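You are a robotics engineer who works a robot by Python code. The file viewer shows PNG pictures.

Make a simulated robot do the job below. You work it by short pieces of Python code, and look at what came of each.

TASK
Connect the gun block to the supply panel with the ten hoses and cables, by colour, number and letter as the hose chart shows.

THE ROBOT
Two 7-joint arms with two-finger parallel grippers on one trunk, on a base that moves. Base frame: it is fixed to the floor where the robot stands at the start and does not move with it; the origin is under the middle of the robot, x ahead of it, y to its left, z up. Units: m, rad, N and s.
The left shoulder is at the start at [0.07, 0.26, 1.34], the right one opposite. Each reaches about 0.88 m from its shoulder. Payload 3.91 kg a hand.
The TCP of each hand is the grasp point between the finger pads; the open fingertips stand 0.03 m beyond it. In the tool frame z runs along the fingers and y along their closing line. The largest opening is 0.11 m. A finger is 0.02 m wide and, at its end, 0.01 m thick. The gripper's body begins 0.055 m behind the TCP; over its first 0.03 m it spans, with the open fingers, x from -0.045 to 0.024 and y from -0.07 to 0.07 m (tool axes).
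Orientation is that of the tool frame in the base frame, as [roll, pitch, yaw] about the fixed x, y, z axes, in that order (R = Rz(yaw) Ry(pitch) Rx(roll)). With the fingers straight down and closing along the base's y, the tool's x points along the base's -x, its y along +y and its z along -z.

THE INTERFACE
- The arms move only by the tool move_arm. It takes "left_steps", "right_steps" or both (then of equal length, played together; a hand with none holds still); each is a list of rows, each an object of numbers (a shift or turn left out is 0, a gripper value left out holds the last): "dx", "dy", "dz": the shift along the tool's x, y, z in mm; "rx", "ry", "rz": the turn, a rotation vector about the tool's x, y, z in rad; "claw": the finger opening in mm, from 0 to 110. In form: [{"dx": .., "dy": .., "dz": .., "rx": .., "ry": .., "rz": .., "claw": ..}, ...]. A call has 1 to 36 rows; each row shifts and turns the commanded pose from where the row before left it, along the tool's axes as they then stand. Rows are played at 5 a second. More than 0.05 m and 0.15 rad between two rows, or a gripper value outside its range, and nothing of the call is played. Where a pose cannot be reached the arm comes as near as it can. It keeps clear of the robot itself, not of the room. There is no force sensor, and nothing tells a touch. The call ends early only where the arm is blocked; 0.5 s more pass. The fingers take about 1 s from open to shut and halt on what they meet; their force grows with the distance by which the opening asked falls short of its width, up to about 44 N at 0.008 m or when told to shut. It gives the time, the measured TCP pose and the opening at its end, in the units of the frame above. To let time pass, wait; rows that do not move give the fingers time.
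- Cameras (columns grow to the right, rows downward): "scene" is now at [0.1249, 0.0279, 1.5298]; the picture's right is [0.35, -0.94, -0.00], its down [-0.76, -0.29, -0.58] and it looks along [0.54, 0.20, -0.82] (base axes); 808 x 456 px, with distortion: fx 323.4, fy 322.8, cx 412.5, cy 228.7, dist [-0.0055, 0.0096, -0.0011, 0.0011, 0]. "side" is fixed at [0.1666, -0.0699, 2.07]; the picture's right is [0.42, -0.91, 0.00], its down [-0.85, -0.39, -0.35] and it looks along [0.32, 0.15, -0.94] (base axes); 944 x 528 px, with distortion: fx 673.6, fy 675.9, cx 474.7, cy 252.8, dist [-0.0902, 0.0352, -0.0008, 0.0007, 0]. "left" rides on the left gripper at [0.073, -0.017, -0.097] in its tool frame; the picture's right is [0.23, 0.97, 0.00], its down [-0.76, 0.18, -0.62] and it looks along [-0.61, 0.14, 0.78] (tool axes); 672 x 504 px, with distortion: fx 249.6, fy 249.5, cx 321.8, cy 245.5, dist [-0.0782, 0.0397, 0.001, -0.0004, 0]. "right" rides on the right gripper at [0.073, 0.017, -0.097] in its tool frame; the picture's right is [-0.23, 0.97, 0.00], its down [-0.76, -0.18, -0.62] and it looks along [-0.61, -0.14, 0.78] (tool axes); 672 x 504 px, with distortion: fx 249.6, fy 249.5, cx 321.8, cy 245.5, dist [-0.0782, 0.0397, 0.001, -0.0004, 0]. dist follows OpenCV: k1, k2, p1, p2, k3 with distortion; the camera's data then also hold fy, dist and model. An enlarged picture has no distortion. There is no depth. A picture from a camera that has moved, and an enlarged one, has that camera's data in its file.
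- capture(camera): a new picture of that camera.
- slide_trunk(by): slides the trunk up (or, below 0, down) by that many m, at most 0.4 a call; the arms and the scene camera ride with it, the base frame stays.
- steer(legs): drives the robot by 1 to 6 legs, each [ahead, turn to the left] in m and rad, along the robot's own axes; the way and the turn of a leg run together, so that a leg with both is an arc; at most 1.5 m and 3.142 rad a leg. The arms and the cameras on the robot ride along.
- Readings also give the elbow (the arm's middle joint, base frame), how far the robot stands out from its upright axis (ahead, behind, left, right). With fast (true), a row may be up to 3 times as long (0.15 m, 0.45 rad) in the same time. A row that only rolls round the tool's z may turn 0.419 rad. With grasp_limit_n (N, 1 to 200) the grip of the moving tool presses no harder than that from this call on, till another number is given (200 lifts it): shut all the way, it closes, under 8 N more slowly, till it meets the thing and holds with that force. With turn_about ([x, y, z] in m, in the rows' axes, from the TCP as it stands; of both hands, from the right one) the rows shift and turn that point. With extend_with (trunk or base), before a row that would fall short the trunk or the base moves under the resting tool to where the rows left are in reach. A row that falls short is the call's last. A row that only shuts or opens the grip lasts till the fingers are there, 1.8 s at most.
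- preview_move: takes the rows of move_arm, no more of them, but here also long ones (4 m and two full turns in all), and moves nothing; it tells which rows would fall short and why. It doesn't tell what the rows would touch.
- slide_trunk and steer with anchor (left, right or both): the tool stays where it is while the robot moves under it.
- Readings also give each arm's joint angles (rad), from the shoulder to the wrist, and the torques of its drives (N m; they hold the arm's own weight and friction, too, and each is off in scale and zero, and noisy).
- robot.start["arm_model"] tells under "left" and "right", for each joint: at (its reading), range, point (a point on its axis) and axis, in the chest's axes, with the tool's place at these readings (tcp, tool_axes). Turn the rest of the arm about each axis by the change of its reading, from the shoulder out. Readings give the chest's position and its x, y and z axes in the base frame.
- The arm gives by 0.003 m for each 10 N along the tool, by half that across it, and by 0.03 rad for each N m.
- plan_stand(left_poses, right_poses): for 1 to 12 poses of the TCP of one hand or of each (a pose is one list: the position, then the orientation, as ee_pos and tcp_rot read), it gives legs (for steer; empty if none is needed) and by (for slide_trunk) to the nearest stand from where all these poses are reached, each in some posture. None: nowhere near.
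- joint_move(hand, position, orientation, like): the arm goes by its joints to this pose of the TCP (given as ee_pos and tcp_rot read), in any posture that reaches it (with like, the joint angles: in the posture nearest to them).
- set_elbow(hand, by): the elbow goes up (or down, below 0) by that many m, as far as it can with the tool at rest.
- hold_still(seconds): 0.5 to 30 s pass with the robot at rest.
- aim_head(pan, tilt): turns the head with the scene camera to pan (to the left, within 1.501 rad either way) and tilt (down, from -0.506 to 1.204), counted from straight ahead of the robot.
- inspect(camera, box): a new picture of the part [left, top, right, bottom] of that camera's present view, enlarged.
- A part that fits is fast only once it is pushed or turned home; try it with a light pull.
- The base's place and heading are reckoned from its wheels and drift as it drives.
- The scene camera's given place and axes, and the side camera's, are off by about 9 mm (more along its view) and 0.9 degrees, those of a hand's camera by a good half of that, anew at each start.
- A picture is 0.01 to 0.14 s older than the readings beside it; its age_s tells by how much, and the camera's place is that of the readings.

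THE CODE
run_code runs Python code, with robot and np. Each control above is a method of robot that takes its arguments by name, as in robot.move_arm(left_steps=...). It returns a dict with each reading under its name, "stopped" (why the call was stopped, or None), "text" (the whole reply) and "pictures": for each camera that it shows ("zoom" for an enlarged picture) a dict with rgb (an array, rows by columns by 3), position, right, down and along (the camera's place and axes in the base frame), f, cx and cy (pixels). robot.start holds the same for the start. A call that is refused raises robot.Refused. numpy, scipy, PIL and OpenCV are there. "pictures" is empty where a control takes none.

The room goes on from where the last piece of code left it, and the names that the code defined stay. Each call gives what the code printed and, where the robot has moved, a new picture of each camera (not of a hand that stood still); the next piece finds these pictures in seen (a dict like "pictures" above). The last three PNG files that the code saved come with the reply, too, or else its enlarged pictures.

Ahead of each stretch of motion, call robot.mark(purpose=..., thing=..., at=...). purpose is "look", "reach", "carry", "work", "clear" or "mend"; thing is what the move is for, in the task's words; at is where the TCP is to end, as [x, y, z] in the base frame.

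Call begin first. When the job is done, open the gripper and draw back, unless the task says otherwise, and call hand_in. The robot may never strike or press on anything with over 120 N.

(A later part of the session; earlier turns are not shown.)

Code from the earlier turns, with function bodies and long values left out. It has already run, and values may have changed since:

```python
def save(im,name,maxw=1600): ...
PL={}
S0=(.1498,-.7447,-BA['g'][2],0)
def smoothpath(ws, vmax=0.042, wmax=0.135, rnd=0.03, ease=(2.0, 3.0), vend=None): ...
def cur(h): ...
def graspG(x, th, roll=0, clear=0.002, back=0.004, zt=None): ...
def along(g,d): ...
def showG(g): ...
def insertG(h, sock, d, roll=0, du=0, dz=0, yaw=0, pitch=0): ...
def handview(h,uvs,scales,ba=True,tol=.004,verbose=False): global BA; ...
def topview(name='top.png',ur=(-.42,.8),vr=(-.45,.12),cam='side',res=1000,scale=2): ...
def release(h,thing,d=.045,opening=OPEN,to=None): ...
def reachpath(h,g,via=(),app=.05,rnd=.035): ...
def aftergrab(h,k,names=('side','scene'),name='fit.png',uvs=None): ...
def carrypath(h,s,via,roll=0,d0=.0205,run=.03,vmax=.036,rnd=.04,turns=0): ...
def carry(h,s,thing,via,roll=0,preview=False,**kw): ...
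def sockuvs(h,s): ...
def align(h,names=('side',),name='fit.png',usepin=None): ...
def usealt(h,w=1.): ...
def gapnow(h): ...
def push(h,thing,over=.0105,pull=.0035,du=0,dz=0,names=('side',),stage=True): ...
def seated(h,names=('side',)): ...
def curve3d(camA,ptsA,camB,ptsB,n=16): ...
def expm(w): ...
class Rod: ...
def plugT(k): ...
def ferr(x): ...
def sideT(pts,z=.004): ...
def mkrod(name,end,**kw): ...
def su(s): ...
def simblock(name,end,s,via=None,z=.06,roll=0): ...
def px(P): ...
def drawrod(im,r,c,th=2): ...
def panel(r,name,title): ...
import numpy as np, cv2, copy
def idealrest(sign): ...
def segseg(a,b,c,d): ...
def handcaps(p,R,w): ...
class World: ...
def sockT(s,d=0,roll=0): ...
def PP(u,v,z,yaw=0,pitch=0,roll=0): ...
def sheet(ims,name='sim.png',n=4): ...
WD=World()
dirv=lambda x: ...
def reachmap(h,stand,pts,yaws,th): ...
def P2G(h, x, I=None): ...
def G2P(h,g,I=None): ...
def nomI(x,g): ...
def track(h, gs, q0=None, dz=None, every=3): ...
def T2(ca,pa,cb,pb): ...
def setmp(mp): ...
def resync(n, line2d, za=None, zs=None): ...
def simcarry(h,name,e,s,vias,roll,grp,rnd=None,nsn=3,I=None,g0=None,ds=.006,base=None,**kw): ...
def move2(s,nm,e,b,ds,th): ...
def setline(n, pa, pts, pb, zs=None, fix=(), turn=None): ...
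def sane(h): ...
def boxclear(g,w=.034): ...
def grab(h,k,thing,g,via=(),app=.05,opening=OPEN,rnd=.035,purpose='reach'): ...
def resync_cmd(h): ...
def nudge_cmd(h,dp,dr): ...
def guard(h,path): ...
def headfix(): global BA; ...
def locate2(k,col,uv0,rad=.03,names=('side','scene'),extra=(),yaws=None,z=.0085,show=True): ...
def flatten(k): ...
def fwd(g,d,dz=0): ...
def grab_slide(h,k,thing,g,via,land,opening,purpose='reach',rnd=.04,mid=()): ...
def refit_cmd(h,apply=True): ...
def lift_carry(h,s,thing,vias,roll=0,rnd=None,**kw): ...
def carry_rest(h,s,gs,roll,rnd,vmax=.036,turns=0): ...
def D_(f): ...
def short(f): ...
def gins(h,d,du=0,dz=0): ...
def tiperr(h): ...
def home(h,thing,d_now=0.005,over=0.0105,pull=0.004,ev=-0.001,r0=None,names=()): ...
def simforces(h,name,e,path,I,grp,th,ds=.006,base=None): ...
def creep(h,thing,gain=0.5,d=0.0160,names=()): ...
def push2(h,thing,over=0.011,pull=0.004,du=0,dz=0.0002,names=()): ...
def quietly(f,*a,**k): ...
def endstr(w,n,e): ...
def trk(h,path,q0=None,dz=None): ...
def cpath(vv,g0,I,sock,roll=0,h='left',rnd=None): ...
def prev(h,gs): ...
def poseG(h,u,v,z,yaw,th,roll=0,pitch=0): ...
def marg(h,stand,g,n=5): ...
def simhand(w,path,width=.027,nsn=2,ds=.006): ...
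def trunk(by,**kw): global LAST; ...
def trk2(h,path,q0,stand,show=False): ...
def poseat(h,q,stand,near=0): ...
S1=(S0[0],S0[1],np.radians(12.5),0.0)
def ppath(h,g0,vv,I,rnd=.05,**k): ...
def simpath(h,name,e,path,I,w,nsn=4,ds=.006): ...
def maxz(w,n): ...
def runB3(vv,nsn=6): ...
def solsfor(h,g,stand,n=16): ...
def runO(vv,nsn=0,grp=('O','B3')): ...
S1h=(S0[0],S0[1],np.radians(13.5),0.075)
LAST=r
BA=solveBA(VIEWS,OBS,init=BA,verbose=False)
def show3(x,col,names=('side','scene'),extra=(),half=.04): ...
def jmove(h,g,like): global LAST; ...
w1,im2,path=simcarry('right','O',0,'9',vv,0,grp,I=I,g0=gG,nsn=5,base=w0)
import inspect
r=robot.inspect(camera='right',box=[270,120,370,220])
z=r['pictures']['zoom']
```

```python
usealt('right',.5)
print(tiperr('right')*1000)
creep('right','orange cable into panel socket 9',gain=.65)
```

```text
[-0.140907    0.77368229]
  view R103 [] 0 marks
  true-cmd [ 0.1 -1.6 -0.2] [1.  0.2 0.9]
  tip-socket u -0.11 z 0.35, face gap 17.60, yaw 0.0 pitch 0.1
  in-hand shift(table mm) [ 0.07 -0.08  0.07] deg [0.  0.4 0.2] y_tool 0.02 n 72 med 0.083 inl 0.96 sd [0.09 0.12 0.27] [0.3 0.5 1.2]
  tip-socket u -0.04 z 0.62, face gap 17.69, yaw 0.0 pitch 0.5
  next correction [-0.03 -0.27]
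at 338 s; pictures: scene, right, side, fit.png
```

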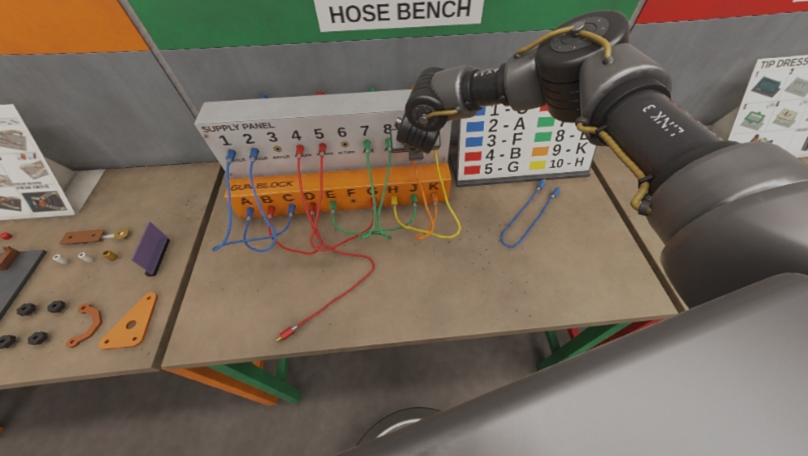

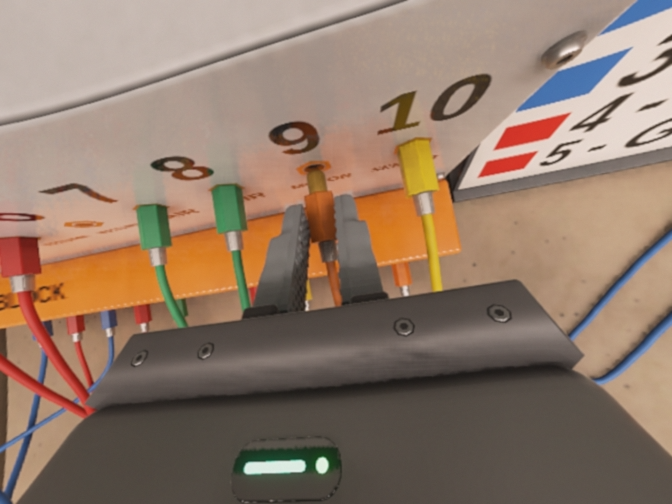

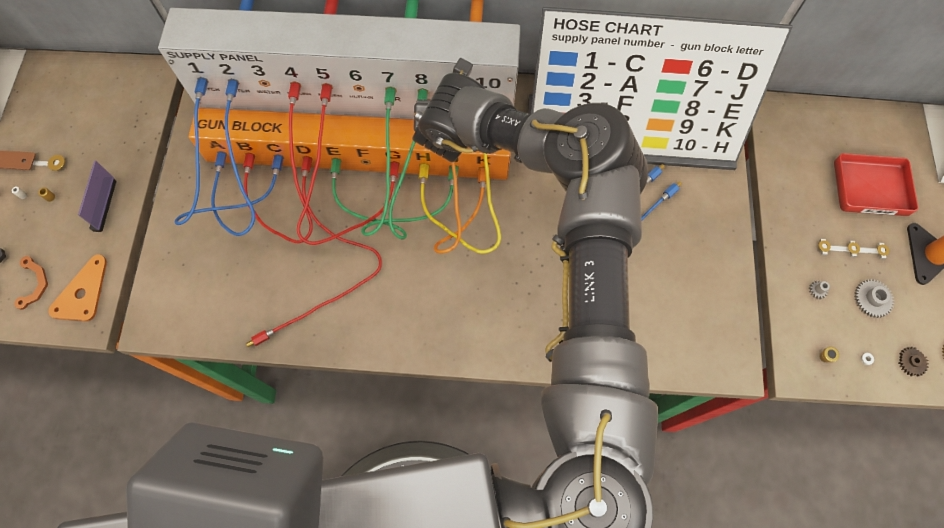

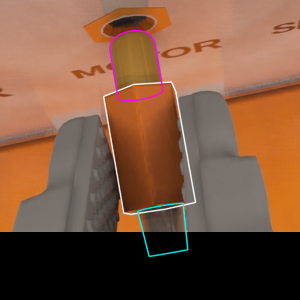

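```python
ok=push2('right','orange cable into panel socket 9',du=0,dz=0.0,over=.0115,pull=.0055)
print(ok)
```

```text
entered: gap 5.1
  pressed: gap 1.4 force [-3.5 21.6  0.4]
  pulled: gap 0.4 force [ 0.8 -8.5 -2.3]
  view R104 [] 0 marks
  true-cmd [-0.3  4.8 -0.5] [15.6 -3.4 -1.4]
  in-hand shift(table mm) [-0.08  0.67  0.03] deg [-0.1 -0.1  0.1] y_tool -0.13 n 17 med 0.026 inl 1.00 sd [0.13 0.15 0.44] [0.5 1.  1.3]
  tip-socket u -0.26 z 0.36, face gap -0.30, yaw -0.2 pitch 0.7
True
at 342 s; pictures: scene, right, side, seat.png
```

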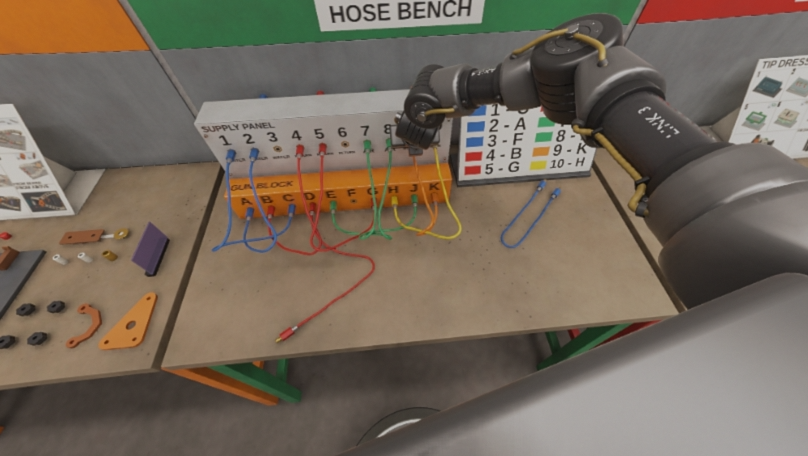

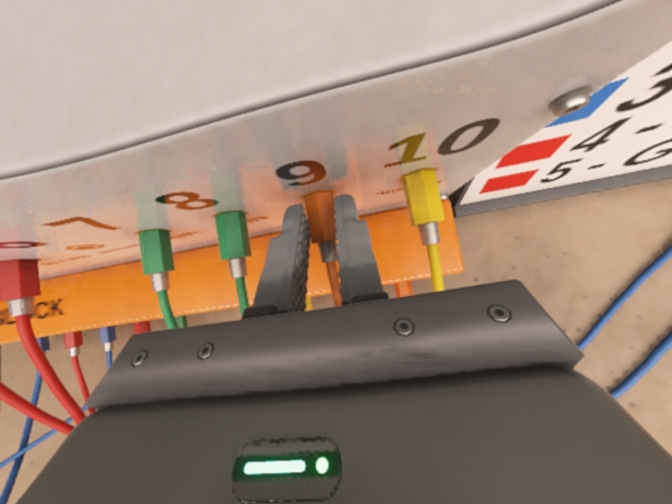

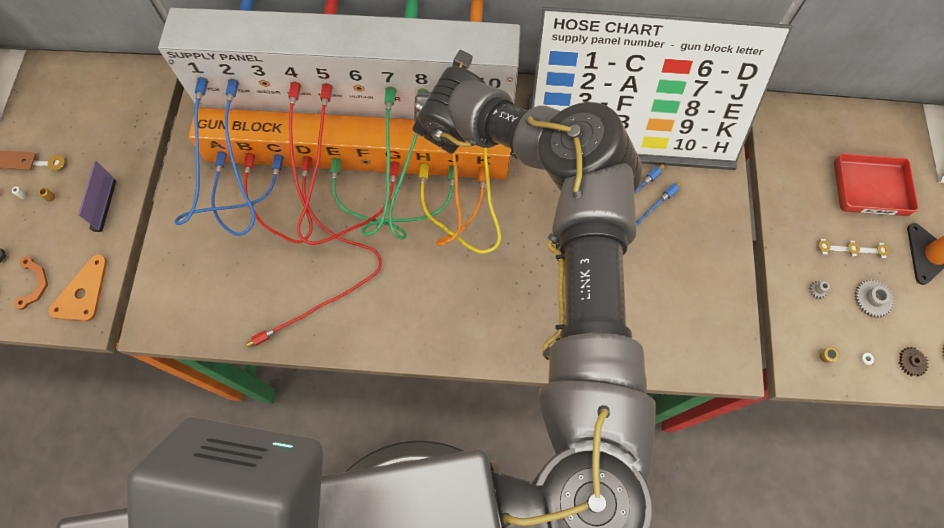

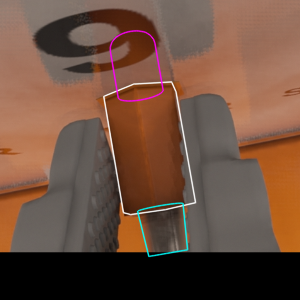

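```python
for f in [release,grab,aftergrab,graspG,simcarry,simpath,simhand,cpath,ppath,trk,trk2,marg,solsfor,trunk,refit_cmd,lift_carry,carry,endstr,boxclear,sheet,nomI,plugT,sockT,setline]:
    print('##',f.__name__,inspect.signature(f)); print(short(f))
print([m for m in dir(WD) if not m.startswith('__')])
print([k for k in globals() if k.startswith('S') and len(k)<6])
```

```text
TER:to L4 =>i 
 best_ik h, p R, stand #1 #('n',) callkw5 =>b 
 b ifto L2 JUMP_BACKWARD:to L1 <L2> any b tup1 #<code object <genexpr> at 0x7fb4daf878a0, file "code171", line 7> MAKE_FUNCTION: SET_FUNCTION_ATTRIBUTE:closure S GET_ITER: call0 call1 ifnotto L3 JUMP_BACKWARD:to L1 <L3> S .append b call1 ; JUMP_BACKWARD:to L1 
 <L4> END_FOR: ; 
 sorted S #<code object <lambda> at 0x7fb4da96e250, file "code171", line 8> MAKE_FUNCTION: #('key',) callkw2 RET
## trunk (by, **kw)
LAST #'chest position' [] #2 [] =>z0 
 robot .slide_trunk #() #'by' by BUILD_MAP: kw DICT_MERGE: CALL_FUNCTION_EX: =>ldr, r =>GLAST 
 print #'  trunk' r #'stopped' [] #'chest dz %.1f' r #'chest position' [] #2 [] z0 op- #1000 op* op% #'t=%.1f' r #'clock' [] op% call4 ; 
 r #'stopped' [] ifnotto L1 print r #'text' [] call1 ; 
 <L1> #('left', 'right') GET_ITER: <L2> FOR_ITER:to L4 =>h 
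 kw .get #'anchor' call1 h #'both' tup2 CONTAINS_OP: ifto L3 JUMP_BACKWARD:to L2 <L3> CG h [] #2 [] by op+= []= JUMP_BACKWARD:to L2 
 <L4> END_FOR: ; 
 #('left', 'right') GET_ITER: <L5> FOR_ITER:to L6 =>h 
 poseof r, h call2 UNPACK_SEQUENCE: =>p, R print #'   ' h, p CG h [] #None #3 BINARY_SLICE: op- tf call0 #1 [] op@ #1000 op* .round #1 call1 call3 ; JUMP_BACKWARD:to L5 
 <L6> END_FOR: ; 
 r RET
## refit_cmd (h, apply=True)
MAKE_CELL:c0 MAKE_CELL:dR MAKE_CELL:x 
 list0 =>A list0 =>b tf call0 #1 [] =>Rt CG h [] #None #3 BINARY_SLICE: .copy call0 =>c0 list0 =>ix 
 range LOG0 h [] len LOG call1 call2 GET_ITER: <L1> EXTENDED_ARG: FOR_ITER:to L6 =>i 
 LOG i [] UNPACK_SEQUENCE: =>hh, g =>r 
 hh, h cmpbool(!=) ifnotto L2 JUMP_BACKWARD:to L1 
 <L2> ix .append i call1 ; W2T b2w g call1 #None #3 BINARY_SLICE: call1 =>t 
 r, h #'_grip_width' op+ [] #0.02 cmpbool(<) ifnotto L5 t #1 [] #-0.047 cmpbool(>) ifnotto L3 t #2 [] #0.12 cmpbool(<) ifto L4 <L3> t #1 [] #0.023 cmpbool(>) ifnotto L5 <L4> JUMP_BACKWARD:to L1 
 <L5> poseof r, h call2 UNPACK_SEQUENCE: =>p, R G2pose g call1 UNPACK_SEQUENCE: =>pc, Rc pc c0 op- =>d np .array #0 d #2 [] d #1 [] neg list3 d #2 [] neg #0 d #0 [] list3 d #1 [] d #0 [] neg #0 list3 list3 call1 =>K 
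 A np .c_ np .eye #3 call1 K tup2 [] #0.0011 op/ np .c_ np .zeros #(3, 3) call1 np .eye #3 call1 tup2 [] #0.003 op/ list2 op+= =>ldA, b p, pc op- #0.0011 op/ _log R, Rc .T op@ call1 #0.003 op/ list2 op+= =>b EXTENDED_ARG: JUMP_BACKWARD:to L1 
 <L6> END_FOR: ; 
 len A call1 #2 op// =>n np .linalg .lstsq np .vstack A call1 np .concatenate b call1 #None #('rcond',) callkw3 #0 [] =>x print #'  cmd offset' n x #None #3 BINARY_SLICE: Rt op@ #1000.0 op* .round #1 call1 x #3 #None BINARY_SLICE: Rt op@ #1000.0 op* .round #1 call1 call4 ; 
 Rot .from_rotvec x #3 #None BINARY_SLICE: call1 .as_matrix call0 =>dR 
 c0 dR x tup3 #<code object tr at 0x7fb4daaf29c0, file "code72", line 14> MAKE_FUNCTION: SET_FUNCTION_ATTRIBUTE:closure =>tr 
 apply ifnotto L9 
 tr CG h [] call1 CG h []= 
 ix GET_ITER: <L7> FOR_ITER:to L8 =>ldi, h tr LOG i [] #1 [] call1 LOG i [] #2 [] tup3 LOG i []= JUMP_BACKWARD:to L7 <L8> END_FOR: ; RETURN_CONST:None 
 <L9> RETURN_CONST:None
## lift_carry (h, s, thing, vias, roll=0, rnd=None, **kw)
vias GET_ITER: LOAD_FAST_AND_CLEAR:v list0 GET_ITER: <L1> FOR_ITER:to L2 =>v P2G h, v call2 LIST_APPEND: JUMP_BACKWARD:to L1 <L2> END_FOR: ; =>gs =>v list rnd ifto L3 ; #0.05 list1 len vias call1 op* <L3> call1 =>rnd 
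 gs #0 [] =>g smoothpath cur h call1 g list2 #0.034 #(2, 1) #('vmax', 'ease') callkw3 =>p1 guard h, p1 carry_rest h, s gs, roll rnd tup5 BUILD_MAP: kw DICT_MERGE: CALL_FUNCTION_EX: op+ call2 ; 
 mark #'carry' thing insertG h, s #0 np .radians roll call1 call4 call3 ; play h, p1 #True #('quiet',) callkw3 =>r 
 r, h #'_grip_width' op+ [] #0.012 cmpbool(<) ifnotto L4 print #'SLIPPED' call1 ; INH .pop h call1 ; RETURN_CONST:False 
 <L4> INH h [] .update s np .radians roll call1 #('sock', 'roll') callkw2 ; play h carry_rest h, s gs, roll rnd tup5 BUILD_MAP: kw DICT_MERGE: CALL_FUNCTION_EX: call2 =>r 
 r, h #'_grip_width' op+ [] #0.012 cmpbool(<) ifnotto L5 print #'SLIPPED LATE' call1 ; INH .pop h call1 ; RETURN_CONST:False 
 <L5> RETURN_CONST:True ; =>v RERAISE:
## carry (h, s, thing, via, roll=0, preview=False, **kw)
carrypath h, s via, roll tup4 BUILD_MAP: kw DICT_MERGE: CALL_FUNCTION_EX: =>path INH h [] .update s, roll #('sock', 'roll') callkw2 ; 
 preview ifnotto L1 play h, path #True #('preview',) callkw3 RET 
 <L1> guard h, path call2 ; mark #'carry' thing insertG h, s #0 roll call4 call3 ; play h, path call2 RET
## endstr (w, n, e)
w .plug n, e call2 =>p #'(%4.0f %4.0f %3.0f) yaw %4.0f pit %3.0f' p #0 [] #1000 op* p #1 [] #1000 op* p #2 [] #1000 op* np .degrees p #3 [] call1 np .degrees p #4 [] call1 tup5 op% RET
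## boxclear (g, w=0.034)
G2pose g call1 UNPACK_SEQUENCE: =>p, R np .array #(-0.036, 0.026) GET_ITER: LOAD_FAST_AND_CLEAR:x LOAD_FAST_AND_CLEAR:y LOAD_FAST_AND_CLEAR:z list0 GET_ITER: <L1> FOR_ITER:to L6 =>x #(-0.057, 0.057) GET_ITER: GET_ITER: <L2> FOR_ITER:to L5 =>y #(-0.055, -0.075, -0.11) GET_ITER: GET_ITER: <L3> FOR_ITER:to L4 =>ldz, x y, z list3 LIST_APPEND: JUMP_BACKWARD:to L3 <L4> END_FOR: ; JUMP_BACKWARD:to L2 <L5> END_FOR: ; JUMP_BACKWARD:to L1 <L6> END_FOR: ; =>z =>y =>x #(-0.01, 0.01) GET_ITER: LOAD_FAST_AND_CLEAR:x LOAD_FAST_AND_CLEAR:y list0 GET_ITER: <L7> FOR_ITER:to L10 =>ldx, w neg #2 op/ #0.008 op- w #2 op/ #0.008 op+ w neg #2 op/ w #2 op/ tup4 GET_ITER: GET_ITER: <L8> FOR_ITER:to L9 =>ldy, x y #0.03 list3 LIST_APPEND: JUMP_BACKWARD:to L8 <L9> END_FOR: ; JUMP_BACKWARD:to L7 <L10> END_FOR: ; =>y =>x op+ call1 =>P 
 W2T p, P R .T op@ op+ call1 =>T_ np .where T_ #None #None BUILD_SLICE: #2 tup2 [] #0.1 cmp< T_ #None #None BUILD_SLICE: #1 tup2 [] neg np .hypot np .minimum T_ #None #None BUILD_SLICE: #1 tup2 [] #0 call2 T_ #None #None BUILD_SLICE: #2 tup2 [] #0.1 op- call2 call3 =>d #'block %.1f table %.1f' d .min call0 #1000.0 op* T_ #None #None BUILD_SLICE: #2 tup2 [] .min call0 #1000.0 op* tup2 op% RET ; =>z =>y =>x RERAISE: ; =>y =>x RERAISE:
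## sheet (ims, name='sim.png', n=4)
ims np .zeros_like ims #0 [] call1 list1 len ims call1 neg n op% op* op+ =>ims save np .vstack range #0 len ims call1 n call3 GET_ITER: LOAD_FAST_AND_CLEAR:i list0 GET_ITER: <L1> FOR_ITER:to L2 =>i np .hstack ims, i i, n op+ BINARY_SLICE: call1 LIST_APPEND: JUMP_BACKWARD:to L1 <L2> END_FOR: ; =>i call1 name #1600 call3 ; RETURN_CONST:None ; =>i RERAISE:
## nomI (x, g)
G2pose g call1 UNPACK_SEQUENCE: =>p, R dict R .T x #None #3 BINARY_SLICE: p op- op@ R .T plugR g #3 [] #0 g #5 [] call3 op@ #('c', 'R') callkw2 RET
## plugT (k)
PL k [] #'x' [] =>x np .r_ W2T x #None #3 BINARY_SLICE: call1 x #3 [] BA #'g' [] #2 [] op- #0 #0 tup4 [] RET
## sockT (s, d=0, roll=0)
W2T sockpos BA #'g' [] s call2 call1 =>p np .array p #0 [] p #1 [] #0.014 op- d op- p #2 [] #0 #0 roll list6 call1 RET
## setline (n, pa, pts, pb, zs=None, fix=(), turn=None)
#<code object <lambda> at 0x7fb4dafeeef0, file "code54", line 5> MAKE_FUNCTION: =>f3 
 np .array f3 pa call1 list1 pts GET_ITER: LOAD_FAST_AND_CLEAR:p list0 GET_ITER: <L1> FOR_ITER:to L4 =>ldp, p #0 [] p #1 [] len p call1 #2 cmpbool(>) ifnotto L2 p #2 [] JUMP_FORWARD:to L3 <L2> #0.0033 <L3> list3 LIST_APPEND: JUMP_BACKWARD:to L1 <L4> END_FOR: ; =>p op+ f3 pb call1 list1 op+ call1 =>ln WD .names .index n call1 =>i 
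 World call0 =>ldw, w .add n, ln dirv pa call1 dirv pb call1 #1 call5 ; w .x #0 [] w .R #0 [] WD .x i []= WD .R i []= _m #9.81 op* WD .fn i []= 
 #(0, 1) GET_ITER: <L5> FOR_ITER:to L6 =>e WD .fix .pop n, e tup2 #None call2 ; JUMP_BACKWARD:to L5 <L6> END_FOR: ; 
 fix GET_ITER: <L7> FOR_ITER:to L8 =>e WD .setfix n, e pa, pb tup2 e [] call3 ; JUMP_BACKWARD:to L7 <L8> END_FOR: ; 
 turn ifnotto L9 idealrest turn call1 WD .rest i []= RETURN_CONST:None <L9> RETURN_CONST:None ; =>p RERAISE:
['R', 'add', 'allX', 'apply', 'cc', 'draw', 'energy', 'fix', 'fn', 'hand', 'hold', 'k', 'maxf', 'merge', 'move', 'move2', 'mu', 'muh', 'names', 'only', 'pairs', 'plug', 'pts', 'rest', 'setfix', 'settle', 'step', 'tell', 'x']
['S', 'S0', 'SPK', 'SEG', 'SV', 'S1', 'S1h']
at 342 s; pictures: none, as the robot has not moved
```

```python
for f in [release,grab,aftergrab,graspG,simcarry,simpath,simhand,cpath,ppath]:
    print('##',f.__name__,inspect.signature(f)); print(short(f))
```

```text
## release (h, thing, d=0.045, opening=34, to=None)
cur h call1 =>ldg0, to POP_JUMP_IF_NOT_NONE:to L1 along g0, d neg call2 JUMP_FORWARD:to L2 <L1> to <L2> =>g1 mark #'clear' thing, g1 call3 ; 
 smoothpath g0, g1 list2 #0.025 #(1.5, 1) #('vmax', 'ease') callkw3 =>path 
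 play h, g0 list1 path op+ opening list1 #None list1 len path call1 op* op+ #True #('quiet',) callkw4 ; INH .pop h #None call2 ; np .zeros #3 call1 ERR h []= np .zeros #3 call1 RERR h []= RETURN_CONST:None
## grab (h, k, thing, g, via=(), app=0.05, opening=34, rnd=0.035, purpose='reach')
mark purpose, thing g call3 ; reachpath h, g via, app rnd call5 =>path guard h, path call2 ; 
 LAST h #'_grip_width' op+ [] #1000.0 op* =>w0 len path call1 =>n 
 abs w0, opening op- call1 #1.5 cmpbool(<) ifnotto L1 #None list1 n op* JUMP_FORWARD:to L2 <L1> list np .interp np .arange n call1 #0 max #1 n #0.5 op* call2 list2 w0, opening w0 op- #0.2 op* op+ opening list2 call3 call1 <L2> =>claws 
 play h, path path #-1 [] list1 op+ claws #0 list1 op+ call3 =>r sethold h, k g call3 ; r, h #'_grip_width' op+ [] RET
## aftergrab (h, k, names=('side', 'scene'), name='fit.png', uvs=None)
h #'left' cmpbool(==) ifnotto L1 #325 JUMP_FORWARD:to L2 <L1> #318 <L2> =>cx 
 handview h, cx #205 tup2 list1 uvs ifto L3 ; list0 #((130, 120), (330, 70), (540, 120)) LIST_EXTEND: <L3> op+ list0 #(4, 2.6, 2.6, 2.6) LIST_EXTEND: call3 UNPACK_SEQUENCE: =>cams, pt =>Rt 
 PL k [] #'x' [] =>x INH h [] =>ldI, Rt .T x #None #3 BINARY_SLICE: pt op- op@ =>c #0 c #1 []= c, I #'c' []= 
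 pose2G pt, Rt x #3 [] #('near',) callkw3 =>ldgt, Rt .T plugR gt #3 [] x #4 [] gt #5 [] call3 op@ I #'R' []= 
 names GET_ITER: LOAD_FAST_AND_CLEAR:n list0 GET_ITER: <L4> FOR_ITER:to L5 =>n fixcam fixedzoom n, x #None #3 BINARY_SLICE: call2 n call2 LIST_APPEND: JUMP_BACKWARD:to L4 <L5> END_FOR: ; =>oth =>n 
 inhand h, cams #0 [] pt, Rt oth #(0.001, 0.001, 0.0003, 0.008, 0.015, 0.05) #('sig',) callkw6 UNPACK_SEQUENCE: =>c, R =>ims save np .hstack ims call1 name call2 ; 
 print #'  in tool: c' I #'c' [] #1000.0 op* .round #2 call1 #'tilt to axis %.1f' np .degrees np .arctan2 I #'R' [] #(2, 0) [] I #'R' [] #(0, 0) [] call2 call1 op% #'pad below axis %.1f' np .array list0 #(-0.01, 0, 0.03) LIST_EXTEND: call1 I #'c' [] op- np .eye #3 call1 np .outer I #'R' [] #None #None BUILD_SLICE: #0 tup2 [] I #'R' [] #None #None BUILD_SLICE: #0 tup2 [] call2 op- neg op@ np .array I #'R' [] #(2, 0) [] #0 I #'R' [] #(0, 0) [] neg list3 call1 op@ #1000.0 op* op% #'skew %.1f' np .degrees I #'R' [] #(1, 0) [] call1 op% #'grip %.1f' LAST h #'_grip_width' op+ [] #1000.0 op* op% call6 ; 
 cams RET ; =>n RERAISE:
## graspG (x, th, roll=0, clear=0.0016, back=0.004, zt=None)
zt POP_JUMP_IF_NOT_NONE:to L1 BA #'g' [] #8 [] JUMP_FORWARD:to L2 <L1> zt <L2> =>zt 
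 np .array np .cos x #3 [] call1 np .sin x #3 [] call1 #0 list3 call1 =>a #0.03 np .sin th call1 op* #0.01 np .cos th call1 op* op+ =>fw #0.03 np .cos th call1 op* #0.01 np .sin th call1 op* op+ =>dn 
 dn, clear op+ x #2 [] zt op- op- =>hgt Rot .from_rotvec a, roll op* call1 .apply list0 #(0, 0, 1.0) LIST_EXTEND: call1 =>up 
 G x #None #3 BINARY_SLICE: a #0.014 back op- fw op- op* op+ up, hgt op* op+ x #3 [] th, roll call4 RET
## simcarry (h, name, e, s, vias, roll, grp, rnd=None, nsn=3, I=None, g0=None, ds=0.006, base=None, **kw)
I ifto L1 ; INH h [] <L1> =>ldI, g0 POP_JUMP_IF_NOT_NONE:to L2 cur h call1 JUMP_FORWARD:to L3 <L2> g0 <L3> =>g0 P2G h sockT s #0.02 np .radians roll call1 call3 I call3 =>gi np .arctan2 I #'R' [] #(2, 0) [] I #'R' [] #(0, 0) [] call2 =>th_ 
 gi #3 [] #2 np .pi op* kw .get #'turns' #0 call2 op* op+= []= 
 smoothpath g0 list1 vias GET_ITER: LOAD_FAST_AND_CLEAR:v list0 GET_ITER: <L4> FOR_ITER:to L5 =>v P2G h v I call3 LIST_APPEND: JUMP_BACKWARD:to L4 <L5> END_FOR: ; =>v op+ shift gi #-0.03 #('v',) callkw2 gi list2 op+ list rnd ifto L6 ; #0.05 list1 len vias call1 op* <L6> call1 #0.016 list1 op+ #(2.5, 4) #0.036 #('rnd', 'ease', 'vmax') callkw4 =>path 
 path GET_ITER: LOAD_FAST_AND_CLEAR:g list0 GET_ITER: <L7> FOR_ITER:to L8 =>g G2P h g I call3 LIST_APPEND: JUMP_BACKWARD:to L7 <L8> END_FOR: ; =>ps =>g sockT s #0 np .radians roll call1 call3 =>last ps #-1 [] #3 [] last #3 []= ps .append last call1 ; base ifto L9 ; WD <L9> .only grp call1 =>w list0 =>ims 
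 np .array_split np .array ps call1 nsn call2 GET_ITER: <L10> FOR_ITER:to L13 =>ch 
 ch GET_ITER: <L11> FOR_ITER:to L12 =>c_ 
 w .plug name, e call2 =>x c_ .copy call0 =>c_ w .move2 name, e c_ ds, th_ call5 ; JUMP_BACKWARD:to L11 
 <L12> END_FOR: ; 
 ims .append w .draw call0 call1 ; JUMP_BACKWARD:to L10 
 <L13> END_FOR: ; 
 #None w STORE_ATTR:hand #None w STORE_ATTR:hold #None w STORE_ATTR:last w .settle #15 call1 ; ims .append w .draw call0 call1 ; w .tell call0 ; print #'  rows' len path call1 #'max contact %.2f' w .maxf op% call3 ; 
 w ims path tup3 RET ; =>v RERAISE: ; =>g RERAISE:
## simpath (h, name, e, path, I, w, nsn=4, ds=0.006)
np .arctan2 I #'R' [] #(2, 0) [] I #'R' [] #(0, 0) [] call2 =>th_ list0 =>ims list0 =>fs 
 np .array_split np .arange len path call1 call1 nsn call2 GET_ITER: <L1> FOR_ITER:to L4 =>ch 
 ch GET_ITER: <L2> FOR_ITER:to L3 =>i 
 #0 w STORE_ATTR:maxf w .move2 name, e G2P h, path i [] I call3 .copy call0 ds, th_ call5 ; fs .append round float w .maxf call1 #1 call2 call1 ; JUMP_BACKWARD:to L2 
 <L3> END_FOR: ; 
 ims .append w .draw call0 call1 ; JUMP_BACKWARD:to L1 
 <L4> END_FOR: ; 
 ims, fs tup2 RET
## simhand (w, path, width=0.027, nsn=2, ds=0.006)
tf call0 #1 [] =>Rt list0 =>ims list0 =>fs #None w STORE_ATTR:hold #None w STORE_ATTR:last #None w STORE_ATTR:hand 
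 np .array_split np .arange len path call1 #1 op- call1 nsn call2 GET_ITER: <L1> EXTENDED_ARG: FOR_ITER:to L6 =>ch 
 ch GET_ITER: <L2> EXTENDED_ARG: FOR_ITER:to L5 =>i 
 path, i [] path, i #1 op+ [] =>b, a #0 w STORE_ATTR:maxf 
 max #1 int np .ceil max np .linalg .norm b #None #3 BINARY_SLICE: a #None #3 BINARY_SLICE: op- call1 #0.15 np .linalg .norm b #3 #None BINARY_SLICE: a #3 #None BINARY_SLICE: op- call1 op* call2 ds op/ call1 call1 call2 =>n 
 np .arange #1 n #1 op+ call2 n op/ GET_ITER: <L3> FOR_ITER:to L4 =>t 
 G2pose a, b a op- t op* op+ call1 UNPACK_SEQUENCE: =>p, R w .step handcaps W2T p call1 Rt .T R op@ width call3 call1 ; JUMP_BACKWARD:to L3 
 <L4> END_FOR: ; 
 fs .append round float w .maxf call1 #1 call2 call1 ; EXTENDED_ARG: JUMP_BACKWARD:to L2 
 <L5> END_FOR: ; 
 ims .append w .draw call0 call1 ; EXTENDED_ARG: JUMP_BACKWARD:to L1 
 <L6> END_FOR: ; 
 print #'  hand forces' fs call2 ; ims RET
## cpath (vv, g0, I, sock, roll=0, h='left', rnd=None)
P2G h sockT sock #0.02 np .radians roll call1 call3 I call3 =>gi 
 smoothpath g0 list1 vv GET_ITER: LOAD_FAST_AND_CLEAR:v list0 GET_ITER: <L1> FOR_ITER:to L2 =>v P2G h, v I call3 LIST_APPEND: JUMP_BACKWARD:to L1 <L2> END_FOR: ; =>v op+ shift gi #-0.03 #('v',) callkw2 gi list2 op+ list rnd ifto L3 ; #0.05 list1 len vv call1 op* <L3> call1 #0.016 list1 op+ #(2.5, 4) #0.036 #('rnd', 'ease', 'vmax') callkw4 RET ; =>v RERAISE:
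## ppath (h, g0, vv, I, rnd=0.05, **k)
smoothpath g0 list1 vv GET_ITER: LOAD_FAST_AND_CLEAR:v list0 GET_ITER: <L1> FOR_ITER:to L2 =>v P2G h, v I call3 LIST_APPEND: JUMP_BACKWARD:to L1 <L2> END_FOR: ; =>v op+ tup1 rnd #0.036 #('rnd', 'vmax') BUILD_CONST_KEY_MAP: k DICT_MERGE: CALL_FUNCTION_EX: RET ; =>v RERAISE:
at 342 s; pictures: none, as the robot has not moved
```

```python
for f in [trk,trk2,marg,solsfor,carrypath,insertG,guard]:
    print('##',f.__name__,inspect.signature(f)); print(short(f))
print(S0,S1,S1h)
print(WD.names, list(WD.fix.keys()))
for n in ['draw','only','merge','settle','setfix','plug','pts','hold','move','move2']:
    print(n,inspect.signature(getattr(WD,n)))
```

```text
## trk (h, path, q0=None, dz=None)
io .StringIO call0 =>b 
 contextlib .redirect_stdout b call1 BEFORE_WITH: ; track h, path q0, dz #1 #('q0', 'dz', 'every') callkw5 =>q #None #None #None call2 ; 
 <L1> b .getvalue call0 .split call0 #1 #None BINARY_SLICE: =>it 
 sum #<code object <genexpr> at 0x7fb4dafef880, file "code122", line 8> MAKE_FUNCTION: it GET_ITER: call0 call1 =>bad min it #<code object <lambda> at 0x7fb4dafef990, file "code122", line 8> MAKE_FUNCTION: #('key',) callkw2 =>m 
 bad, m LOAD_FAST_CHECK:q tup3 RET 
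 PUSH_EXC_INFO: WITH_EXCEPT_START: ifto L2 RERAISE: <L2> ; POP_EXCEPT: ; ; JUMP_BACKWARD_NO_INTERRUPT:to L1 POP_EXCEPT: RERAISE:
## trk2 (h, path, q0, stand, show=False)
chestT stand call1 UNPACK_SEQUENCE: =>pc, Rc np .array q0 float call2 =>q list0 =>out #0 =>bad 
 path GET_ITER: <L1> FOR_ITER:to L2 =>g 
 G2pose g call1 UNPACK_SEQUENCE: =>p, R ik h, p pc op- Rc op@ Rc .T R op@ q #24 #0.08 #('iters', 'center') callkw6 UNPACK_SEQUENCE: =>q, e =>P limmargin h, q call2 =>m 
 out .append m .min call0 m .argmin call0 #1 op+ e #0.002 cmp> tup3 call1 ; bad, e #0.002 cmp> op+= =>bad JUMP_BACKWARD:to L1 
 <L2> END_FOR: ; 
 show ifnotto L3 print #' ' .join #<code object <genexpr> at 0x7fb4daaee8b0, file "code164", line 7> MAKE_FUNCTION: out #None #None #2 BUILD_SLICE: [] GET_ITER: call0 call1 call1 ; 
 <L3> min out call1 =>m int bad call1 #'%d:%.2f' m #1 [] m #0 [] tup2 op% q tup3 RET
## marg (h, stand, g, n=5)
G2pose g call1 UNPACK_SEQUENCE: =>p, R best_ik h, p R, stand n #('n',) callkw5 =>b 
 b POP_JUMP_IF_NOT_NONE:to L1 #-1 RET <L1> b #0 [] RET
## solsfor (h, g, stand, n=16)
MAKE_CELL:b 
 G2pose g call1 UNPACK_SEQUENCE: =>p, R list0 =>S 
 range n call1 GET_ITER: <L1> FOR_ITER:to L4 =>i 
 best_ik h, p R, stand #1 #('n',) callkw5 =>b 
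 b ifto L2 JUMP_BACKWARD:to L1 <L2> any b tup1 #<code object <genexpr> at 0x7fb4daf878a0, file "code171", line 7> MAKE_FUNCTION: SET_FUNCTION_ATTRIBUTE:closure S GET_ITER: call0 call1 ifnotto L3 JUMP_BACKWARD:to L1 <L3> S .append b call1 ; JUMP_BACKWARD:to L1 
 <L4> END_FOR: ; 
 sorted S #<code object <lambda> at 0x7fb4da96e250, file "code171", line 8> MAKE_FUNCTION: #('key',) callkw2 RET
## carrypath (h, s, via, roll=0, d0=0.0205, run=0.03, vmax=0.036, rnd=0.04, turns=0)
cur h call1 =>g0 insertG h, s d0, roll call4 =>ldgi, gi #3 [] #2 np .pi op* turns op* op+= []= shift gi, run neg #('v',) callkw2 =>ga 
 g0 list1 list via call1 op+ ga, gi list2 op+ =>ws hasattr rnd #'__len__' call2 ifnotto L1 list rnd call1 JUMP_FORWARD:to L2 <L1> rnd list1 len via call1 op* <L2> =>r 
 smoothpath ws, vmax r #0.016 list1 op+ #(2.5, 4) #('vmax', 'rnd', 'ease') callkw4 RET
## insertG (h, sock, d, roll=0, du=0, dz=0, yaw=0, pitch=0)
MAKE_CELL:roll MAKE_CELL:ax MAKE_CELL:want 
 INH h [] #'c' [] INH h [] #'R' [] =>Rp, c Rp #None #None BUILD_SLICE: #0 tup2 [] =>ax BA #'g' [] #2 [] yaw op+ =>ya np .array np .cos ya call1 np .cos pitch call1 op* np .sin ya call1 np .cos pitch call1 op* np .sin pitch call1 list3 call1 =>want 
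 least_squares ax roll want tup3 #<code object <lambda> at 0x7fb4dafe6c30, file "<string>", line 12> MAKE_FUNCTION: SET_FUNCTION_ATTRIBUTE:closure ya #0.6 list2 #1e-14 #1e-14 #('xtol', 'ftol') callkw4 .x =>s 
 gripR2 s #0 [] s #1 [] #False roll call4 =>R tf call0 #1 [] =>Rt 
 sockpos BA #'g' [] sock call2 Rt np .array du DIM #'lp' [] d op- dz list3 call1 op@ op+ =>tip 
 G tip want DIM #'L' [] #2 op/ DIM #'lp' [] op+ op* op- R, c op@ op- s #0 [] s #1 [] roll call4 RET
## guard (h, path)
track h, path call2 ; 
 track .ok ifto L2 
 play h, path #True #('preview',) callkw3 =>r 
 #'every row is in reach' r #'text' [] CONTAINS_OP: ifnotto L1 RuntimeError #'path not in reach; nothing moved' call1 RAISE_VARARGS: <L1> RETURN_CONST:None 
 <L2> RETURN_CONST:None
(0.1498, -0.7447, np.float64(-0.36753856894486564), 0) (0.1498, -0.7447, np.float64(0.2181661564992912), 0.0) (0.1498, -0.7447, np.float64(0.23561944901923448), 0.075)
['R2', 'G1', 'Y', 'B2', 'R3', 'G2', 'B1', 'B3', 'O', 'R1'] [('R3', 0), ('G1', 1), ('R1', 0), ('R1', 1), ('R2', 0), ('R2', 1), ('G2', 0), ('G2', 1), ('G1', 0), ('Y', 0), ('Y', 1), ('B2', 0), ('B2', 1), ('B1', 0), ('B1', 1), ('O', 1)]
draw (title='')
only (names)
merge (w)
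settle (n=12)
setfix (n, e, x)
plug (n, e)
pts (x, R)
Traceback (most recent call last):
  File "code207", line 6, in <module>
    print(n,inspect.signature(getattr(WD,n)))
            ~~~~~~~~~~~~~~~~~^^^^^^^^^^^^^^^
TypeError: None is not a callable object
at 342 s; pictures: none, as the robot has not moved
```

```python
print(type(w1), getattr(w1,'names',None), list(w1.fix.keys()) if hasattr(w1,'fix') else None)
print(endstr(w1,'O',0),endstr(w1,'O',1))
WD.merge(w1.only(['O']))
for n in WD.names: print(n,endstr(WD,n,0),'|',endstr(WD,n,1))
save(WD.draw(),'wd.png')
topview('top.png')
```

```text
<class 'World'> ['O', 'Y', 'G1', 'G2'] [('G1', 1), ('G2', 0), ('G2', 1), ('G1', 0), ('Y', 0), ('Y', 1), ('O', 1), ('O', 0)]
( 203   56 190) yaw    0 pit   1 ( 261  -14  42) yaw   -1 pit  -0
R2 (  87  -14  42) yaw   -2 pit  -1 | ( -29   56 190) yaw   -0 pit   2
G1 ( 145   56 190) yaw   -1 pit   1 | ( -29  -14  42) yaw    2 pit  -1
Y ( 145  -14  42) yaw    1 pit  -0 | ( 261   56 190) yaw    0 pit   2
B2 (-145  -14  42) yaw   -2 pit  -0 | (-261   56 190) yaw    0 pit   1
R3 ( -87  -14  42) yaw    2 pit   1 | (-135 -360   8) yaw  128 pit   0
G2 ( 203  -14  42) yaw   -2 pit  -0 | (  87   56 190) yaw    1 pit   1
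B1 (-261  -14  42) yaw    1 pit  -1 | (-203   56 190) yaw    1 pit   1
B3 ( 603   32   8) yaw  -43 pit   0 | ( 638   -3   8) yaw  -45 pit   0
O ( 203   56 190) yaw    0 pit   1 | ( 261  -14  42) yaw   -1 pit  -0
R1 (-203  -14  42) yaw    1 pit  -1 | ( -87   56 190) yaw    0 pit   2
at 342 s; pictures: wd.png, top.png
```

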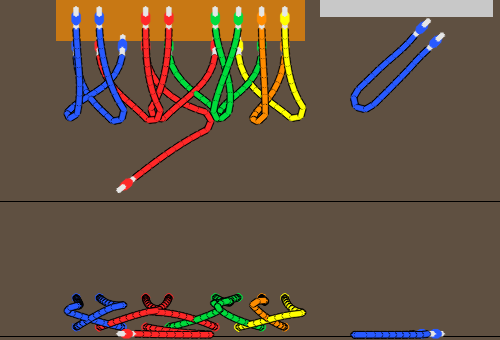

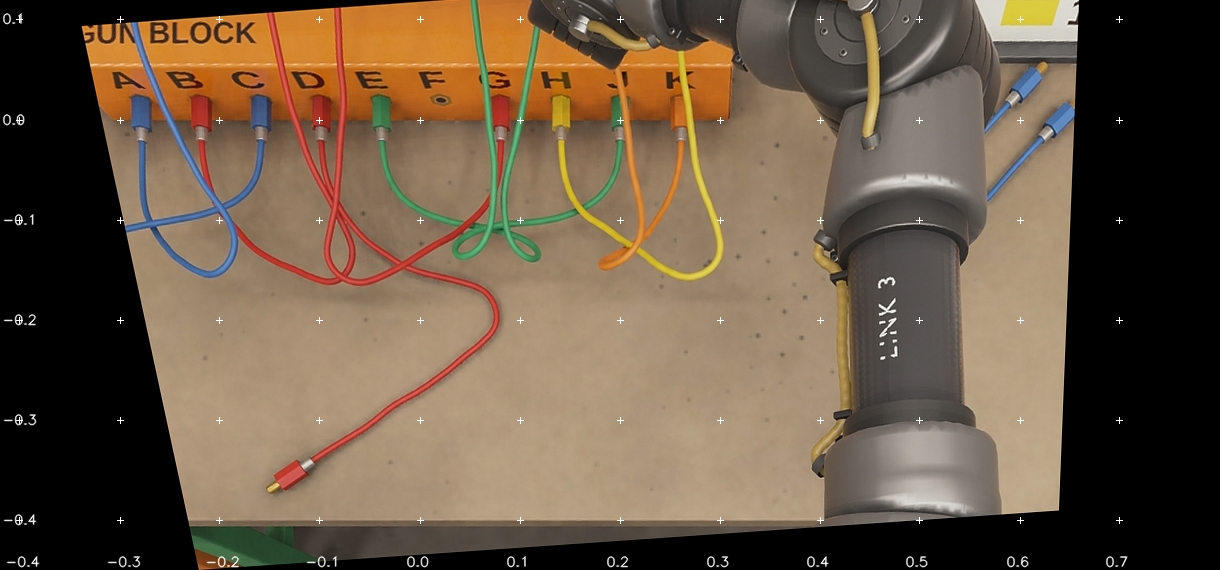

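```python
for k in ['B3a','B3b']:
    print(k, (plugT(k)[:3]*1000).round(1), np.degrees(plugT(k)[3]).round(1))
xa=locate2('B3a','blue',(0.604,0.0325),0.012,show=False)
xb=locate2('B3b','blue',(0.638,-0.0025),0.012,show=True)
for k in ['B3a','B3b']:
    print(k, (plugT(k)[:3]*1000).round(1), np.degrees(plugT(k)[3]).round(1), np.degrees(PL[k]['x'][4]).round(1))
print(np.round(LAST['right_joint_angles'],2) if 'right_joint_angles' in LAST else [k for k in LAST if 'right' in k])
print(showG(cur('right')), showG(cur('left')))
```

```text
B3a [604.2  32.5   8.2] -42.9
B3b [637.9  -2.6   8.2] -44.6
  scores [1.62, 1.48]
  B3a [604.5  32.9   7.9] [-43.1   1.   -0.3] n 280 med 0.082 inl 0.74 sd [0.16 0.03 0.24]
  scores [1.64, 1.49]
  B3b [637.9  -2.7   8.5] [-44.5  -0.2  -0.2] n 276 med 0.076 inl 0.80 sd [0.14 0.04 0.22]
B3a [604.5  32.9   7.9] -43.1 1.0
B3b [637.9  -2.7   8.5] -44.5 -0.2
['right_ee_pos', 'right_tcp_rot', 'right_grip_width', 'right_joint angles', 'right_joint torques', 'right_elbow', "right joints allow a turn about the tool's z of"]
(array([203. ,  32.9, 213.6]), array([ 0. , 41.4, -0. ])) (array([-546.1, -362.3,  310.5]), array([34.6, 34.4,  0.3]))
at 342 s; pictures: loc.png
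```

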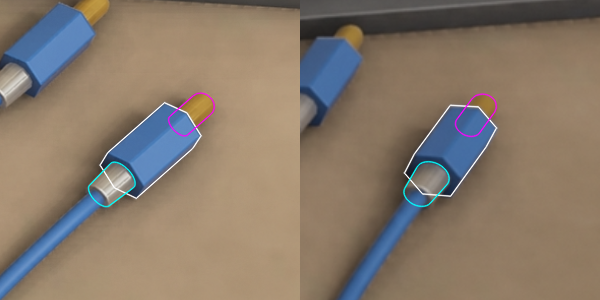

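```python
for k in ['B3a','B3b']:
    PL[k]['x'][2]=BA['g'][8]+.0083; PL[k]['x'][4]=0
qR=np.array(LAST['right_joint angles'])
def St(dz): return (S1h[0],S1h[1],S1h[2],dz)
for th in [36,42,48]:
    gG=graspG(PL['B3b']['x'],np.radians(th),back=.005); I=nomI(PL['B3b']['x'],gG)
    gF=P2G('right',sockT('F',-0.012),I); g6=P2G('right',sockT('6',-0.012),I)
    print('th',th,boxclear(gF))
    for dz in [.075,.03,0,-.04,-.08,-.12]:
        print('  dz',dz,'grasp %.2f'%marg('right',St(dz),gG,8),'F %.2f'%marg('right',St(dz),gF,8),'6 %.2f'%marg('right',St(dz),g6,8))
```

```text
th 36 block -7.0 table 35.4
  dz 0.075 grasp 0.67 F -1.00 6 0.16
  dz 0.03 grasp 0.86 F 0.27 6 0.25
  dz 0 grasp 0.96 F 0.33 6 0.26
  dz -0.04 grasp 0.76 F 0.36 6 0.27
  dz -0.08 grasp 0.52 F 0.37 6 0.27
  dz -0.12 grasp 0.48 F 0.34 6 0.25
th 42 block -7.0 table 35.4
  dz 0.075 grasp 0.73 F 0.12 6 0.26
  dz 0.03 grasp 0.90 F 0.33 6 0.30
  dz 0 grasp 0.83 F 0.37 6 0.33
  dz -0.04 grasp 0.86 F 0.40 6 0.34
  dz -0.08 grasp 0.80 F 0.42 6 0.32
  dz -0.12 grasp 0.63 F 0.41 6 0.31
th 48 block -7.0 table 35.4
  dz 0.075 grasp 0.74 F 0.19 6 0.30
  dz 0.03 grasp 0.97 F 0.35 6 0.37
  dz 0 grasp 1.03 F 0.40 6 0.38
  dz -0.04 grasp 0.92 F 0.42 6 0.39
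  dz -0.08 grasp 0.85 F 0.46 6 0.37
  dz -0.12 grasp 0.69 F 0.37 6 0.36
at 342 s; pictures: none, as the robot has not moved
```

```python
import time
thB=np.radians(44)
gG=graspG(PL['B3b']['x'],thB,back=.005); IB=nomI(PL['B3b']['x'],gG)
g9=along(cur('right'),-.045)
print(short(reachpath))
for dz in [.075,0,-.03]:
    print(dz,[ (round(s[0],2),np.round(s[1],2)) for s in solsfor('right',gG,St(dz),12)][:4])
print(qR.round(2))
```

```text
cur h call1 list1 list via call1 op+ along g, app neg call2 g list2 op+ =>ws 
 smoothpath ws, rnd #(1.5, 4.5) #('rnd', 'ease') callkw3 =>path 
 path RET
0.075 [(np.float64(0.74), array([ 0.53,  0.61, -0.53,  0.78, -0.  , -0.83, -1.78])), (np.float64(0.71), array([ 0.76,  0.73, -1.2 ,  0.74, -0.33, -0.73, -1.05])), (np.float64(0.68), array([ 0.92,  0.72, -1.6 ,  0.71, -0.44, -0.62, -0.69])), (np.float64(0.48), array([ 0.87,  0.08,  1.49,  0.73,  0.37, -0.15,  2.2 ]))]
0 [(np.float64(1.0), array([ 0.59,  0.82, -0.7 ,  1.08, -0.39, -1.  , -1.33])), (np.float64(0.94), array([ 0.45,  0.7 , -0.38,  1.11, -0.11, -1.07, -1.8 ])), (np.float64(0.86), array([ 0.92,  0.89, -1.35,  1.04, -0.61, -0.82, -0.76])), (np.float64(0.42), array([ 0.75,  0.02,  0.98,  1.04,  0.62, -0.52,  2.46]))]
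-0.03 [(np.float64(0.86), array([ 0.42,  0.68, -0.26,  1.2 , -0.09, -1.15, -1.91])), (np.float64(0.84), array([ 0.75,  0.91, -0.94,  1.14, -0.63, -0.97, -0.99])), (np.float64(0.75), array([ 1.07,  0.93, -1.53,  1.12, -0.72, -0.79, -0.58])), (np.float64(0.63), array([ 0.4 ,  0.54, -0.09,  1.2 ,  0.23, -1.14, -2.37]))]
[ 1.51  0.33 -2.04  1.19 -0.76 -0.55 -0.5 ]
at 342 s; pictures: none, as the robot has not moved
```

```python
pre=smoothpath([g9,poseG('right',0.36,-0.08,0.29,-15,42),poseG('right',0.53,-0.10,0.19,-40,44),along(gG,-.05),gG],rnd=.05,ease=(1.5,4.5))
routes={
 'a':[PP(0.625,-0.015,0.06,-40),PP(0.48,-0.17,0.16,10),PP(0.25,-0.25,0.17,45),PP(0.06,-0.22,0.21,20),PP(0.029,-0.10,0.20,0),PP(0.029,-0.075,0.07,0)],
 'b':[PP(0.625,-0.015,0.06,-40),PP(0.48,-0.14,0.22,10),PP(0.25,-0.20,0.25,40),PP(0.05,-0.19,0.23,20),PP(0.029,-0.10,0.20,0),PP(0.029,-0.075,0.07,0)],
 'c':[PP(0.625,-0.015,0.06,-40),PP(0.50,-0.18,0.10,20),PP(0.28,-0.27,0.10,65),PP(0.06,-0.26,0.15,40),PP(0.029,-0.10,0.20,0),PP(0.029,-0.075,0.07,0)],
}
for dz in [.075,.02,-.03]:
    b,m,qg=trk2('right',pre,qR,St(dz)); print('dz',dz,'pre',b,m,qg.round(2))
    for k,v in routes.items():
        p=cpath(v,gG,IB,'F',0,'right')
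        print(' ',k,len(p),end=' '); b,m,q=trk2('right',p,qg,St(dz),show=True); print('     ',b,m,q.round(2))
```

```text
dz 0.075 pre 0 5:0.14 [ 1.02  0.68 -1.91  0.7  -0.48 -0.51 -0.43]
  a 31 3:0.68 3:0.70 3:0.66 4:0.64 4:0.44 4:0.34 4:0.28 4:0.25 4:0.26 5:0.16 5:0.14 5:0.22 2:0.29 2:0.29 2:0.24 2:0.23
      0 5:0.11 [ 1.09 -0.17 -1.9   0.56 -0.56 -0.69 -0.74]
  b 31 3:0.68 3:0.70 3:0.70 4:0.66 4:0.45 4:0.32 4:0.25 4:0.21 4:0.24 5:0.28 5:0.18 5:0.22 2:0.30 2:0.29 2:0.25 2:0.24
      0 5:0.18 [ 1.09 -0.17 -1.89  0.56 -0.55 -0.7  -0.75]
  c 35 3:0.68 3:0.68 3:0.63 3:0.61 3:0.64 4:0.60 4:0.53 4:0.49 4:0.46 4:0.40 4:0.41 4:0.50 5:0.32 5:0.38 2:0.47 2:0.44 2:0.35 2:0.31
      0 5:0.30 [ 0.98 -0.09 -1.56  0.64 -0.35 -0.87 -1.18]
dz 0.02 pre 0 5:0.14 [ 1.17  0.81 -1.96  0.96 -0.6  -0.61 -0.36]
  a 31 3:0.65 3:0.69 3:0.69 4:0.53 4:0.33 4:0.22 4:0.16 4:0.13 4:0.14 5:0.21 5:0.21 5:0.25 2:0.26 2:0.28 2:0.28 2:0.29
      0 4:0.13 [ 1.24 -0.11 -1.95  0.8  -0.77 -0.72 -0.49]
  b 31 3:0.65 3:0.70 3:0.73 4:0.57 4:0.37 4:0.24 4:0.17 4:0.13 4:0.15 5:0.25 5:0.23 5:0.24 2:0.27 2:0.28 2:0.28 2:0.29
      0 4:0.13 [ 1.24 -0.11 -1.94  0.81 -0.77 -0.73 -0.5 ]
  c 35 3:0.65 3:0.68 3:0.65 3:0.66 4:0.56 4:0.46 4:0.40 4:0.36 4:0.32 4:0.27 4:0.28 5:0.31 5:0.14 5:0.15 5:0.25 2:0.31 2:0.30 2:0.30
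      0 5:0.14 [ 1.22 -0.1  -1.9   0.81 -0.76 -0.76 -0.54]
dz -0.03 pre 0 3:0.13 [ 1.3   0.88 -1.99  1.12 -0.71 -0.65 -0.3 ]
  a 31 3:0.62 5:0.68 4:0.71 4:0.45 4:0.25 4:0.14 4:0.07 4:0.03 4:0.05 4:0.18 5:0.26 5:0.27 2:0.25 2:0.27 2:0.29 2:0.31
      0 4:0.03 [ 1.36 -0.09 -1.98  0.95 -0.92 -0.69 -0.31]
  b 31 3:0.62 5:0.67 5:0.66 4:0.50 4:0.31 4:0.19 4:0.11 4:0.08 4:0.10 4:0.22 5:0.26 5:0.25 2:0.26 2:0.27 2:0.29 2:0.31
      0 4:0.08 [ 1.36 -0.09 -1.97  0.95 -0.92 -0.7  -0.32]
  c 35 3:0.62 3:0.68 3:0.69 4:0.59 4:0.46 4:0.36 4:0.29 4:0.25 4:0.21 4:0.16 4:0.18 5:0.27 5:0.23 5:0.22 5:0.25 2:0.28 2:0.30 2:0.32
      0 4:0.16 [ 1.35 -0.09 -1.96  0.95 -0.92 -0.71 -0.33]
at 342 s; pictures: none, as the robot has not moved
```

```python
t0=time.time()
grp=['B3','G1','G2','R2','R3','Y','O','R1']
wc,ims,pc_=simcarry('right','B3',1,'F',routes['c'],0,grp,I=IB,g0=gG,nsn=7)
print(endstr(wc,'B3',0),time.time()-t0)
sheet(ims)
```

```text
B3 [ 211 -197    8] [-91   0 -89] | fixed
  G1 fixed | fixed
  G2 fixed | fixed
  R2 fixed | fixed
  R3 fixed | [-145 -363    8] [128   0   0]
  Y fixed | fixed
  O fixed | fixed
  R1 fixed | fixed
  rows 35 max contact 1.15
( 211 -197   8) yaw  -91 pit   0 26.059107065200806
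at 342 s; pictures: sim.png
```

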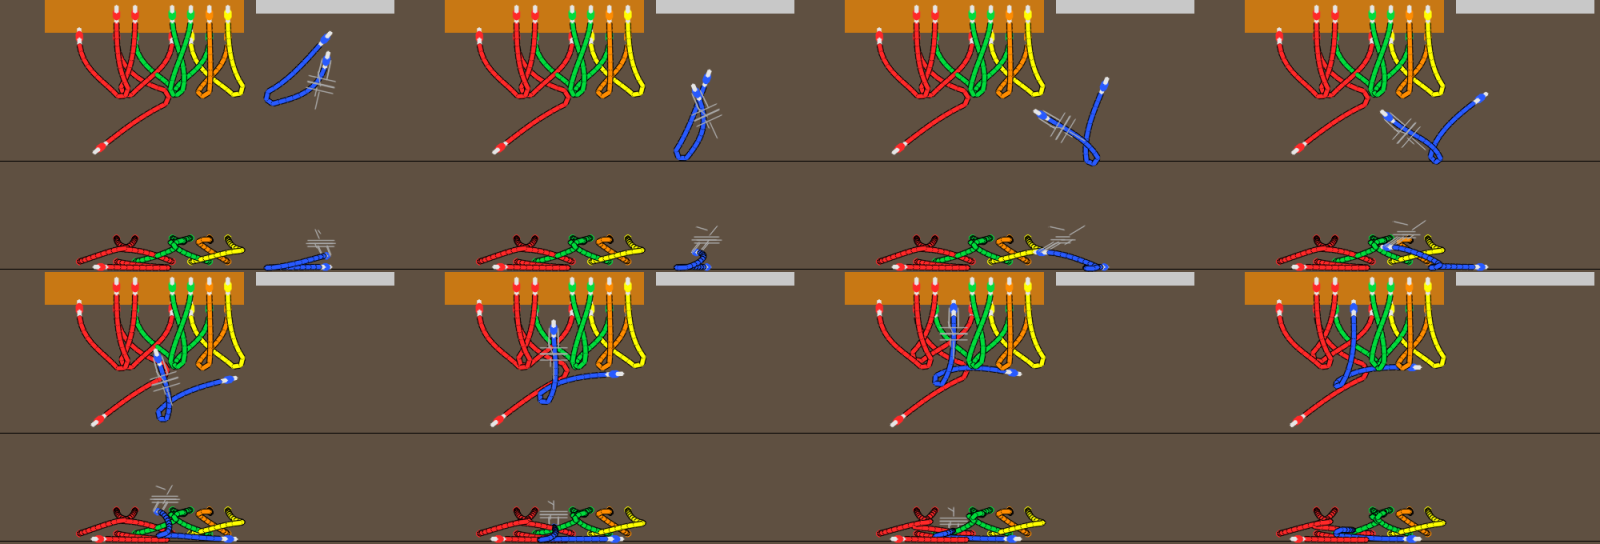

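```python
gA=graspG(PL['B3a']['x'],thB,back=.006); IA=nomI(PL['B3a']['x'],gA)
ra=[PP(0.585,0.012,0.05,-40),PP(0.47,-0.16,0.10,20),PP(0.26,-0.27,0.10,65),PP(0.05,-0.27,0.15,40),PP(0.029,-0.10,0.20,0),PP(0.029,-0.075,0.07,0)]
wa,ims,pa_=simcarry('right','B3',0,'F',ra,0,grp,I=IA,g0=gA,nsn=7)
print(endstr(wa,'B3',1))
sheet(ims)
topview('top.png',ur=(0.5,0.72),vr=(-0.06,0.10),res=4000,scale=5)
```

```text
B3 fixed | [ 273 -216    8] [-88   0   0]
  G1 fixed | fixed
  G2 fixed | fixed
  R2 fixed | fixed
  R3 fixed | [-145 -362    8] [128   0   0]
  Y fixed | fixed
  O fixed | fixed
  R1 fixed | fixed
  rows 34 max contact 1.15
( 273 -216   8) yaw  -88 pit  -0
at 342 s; pictures: sim.png, top.png
```

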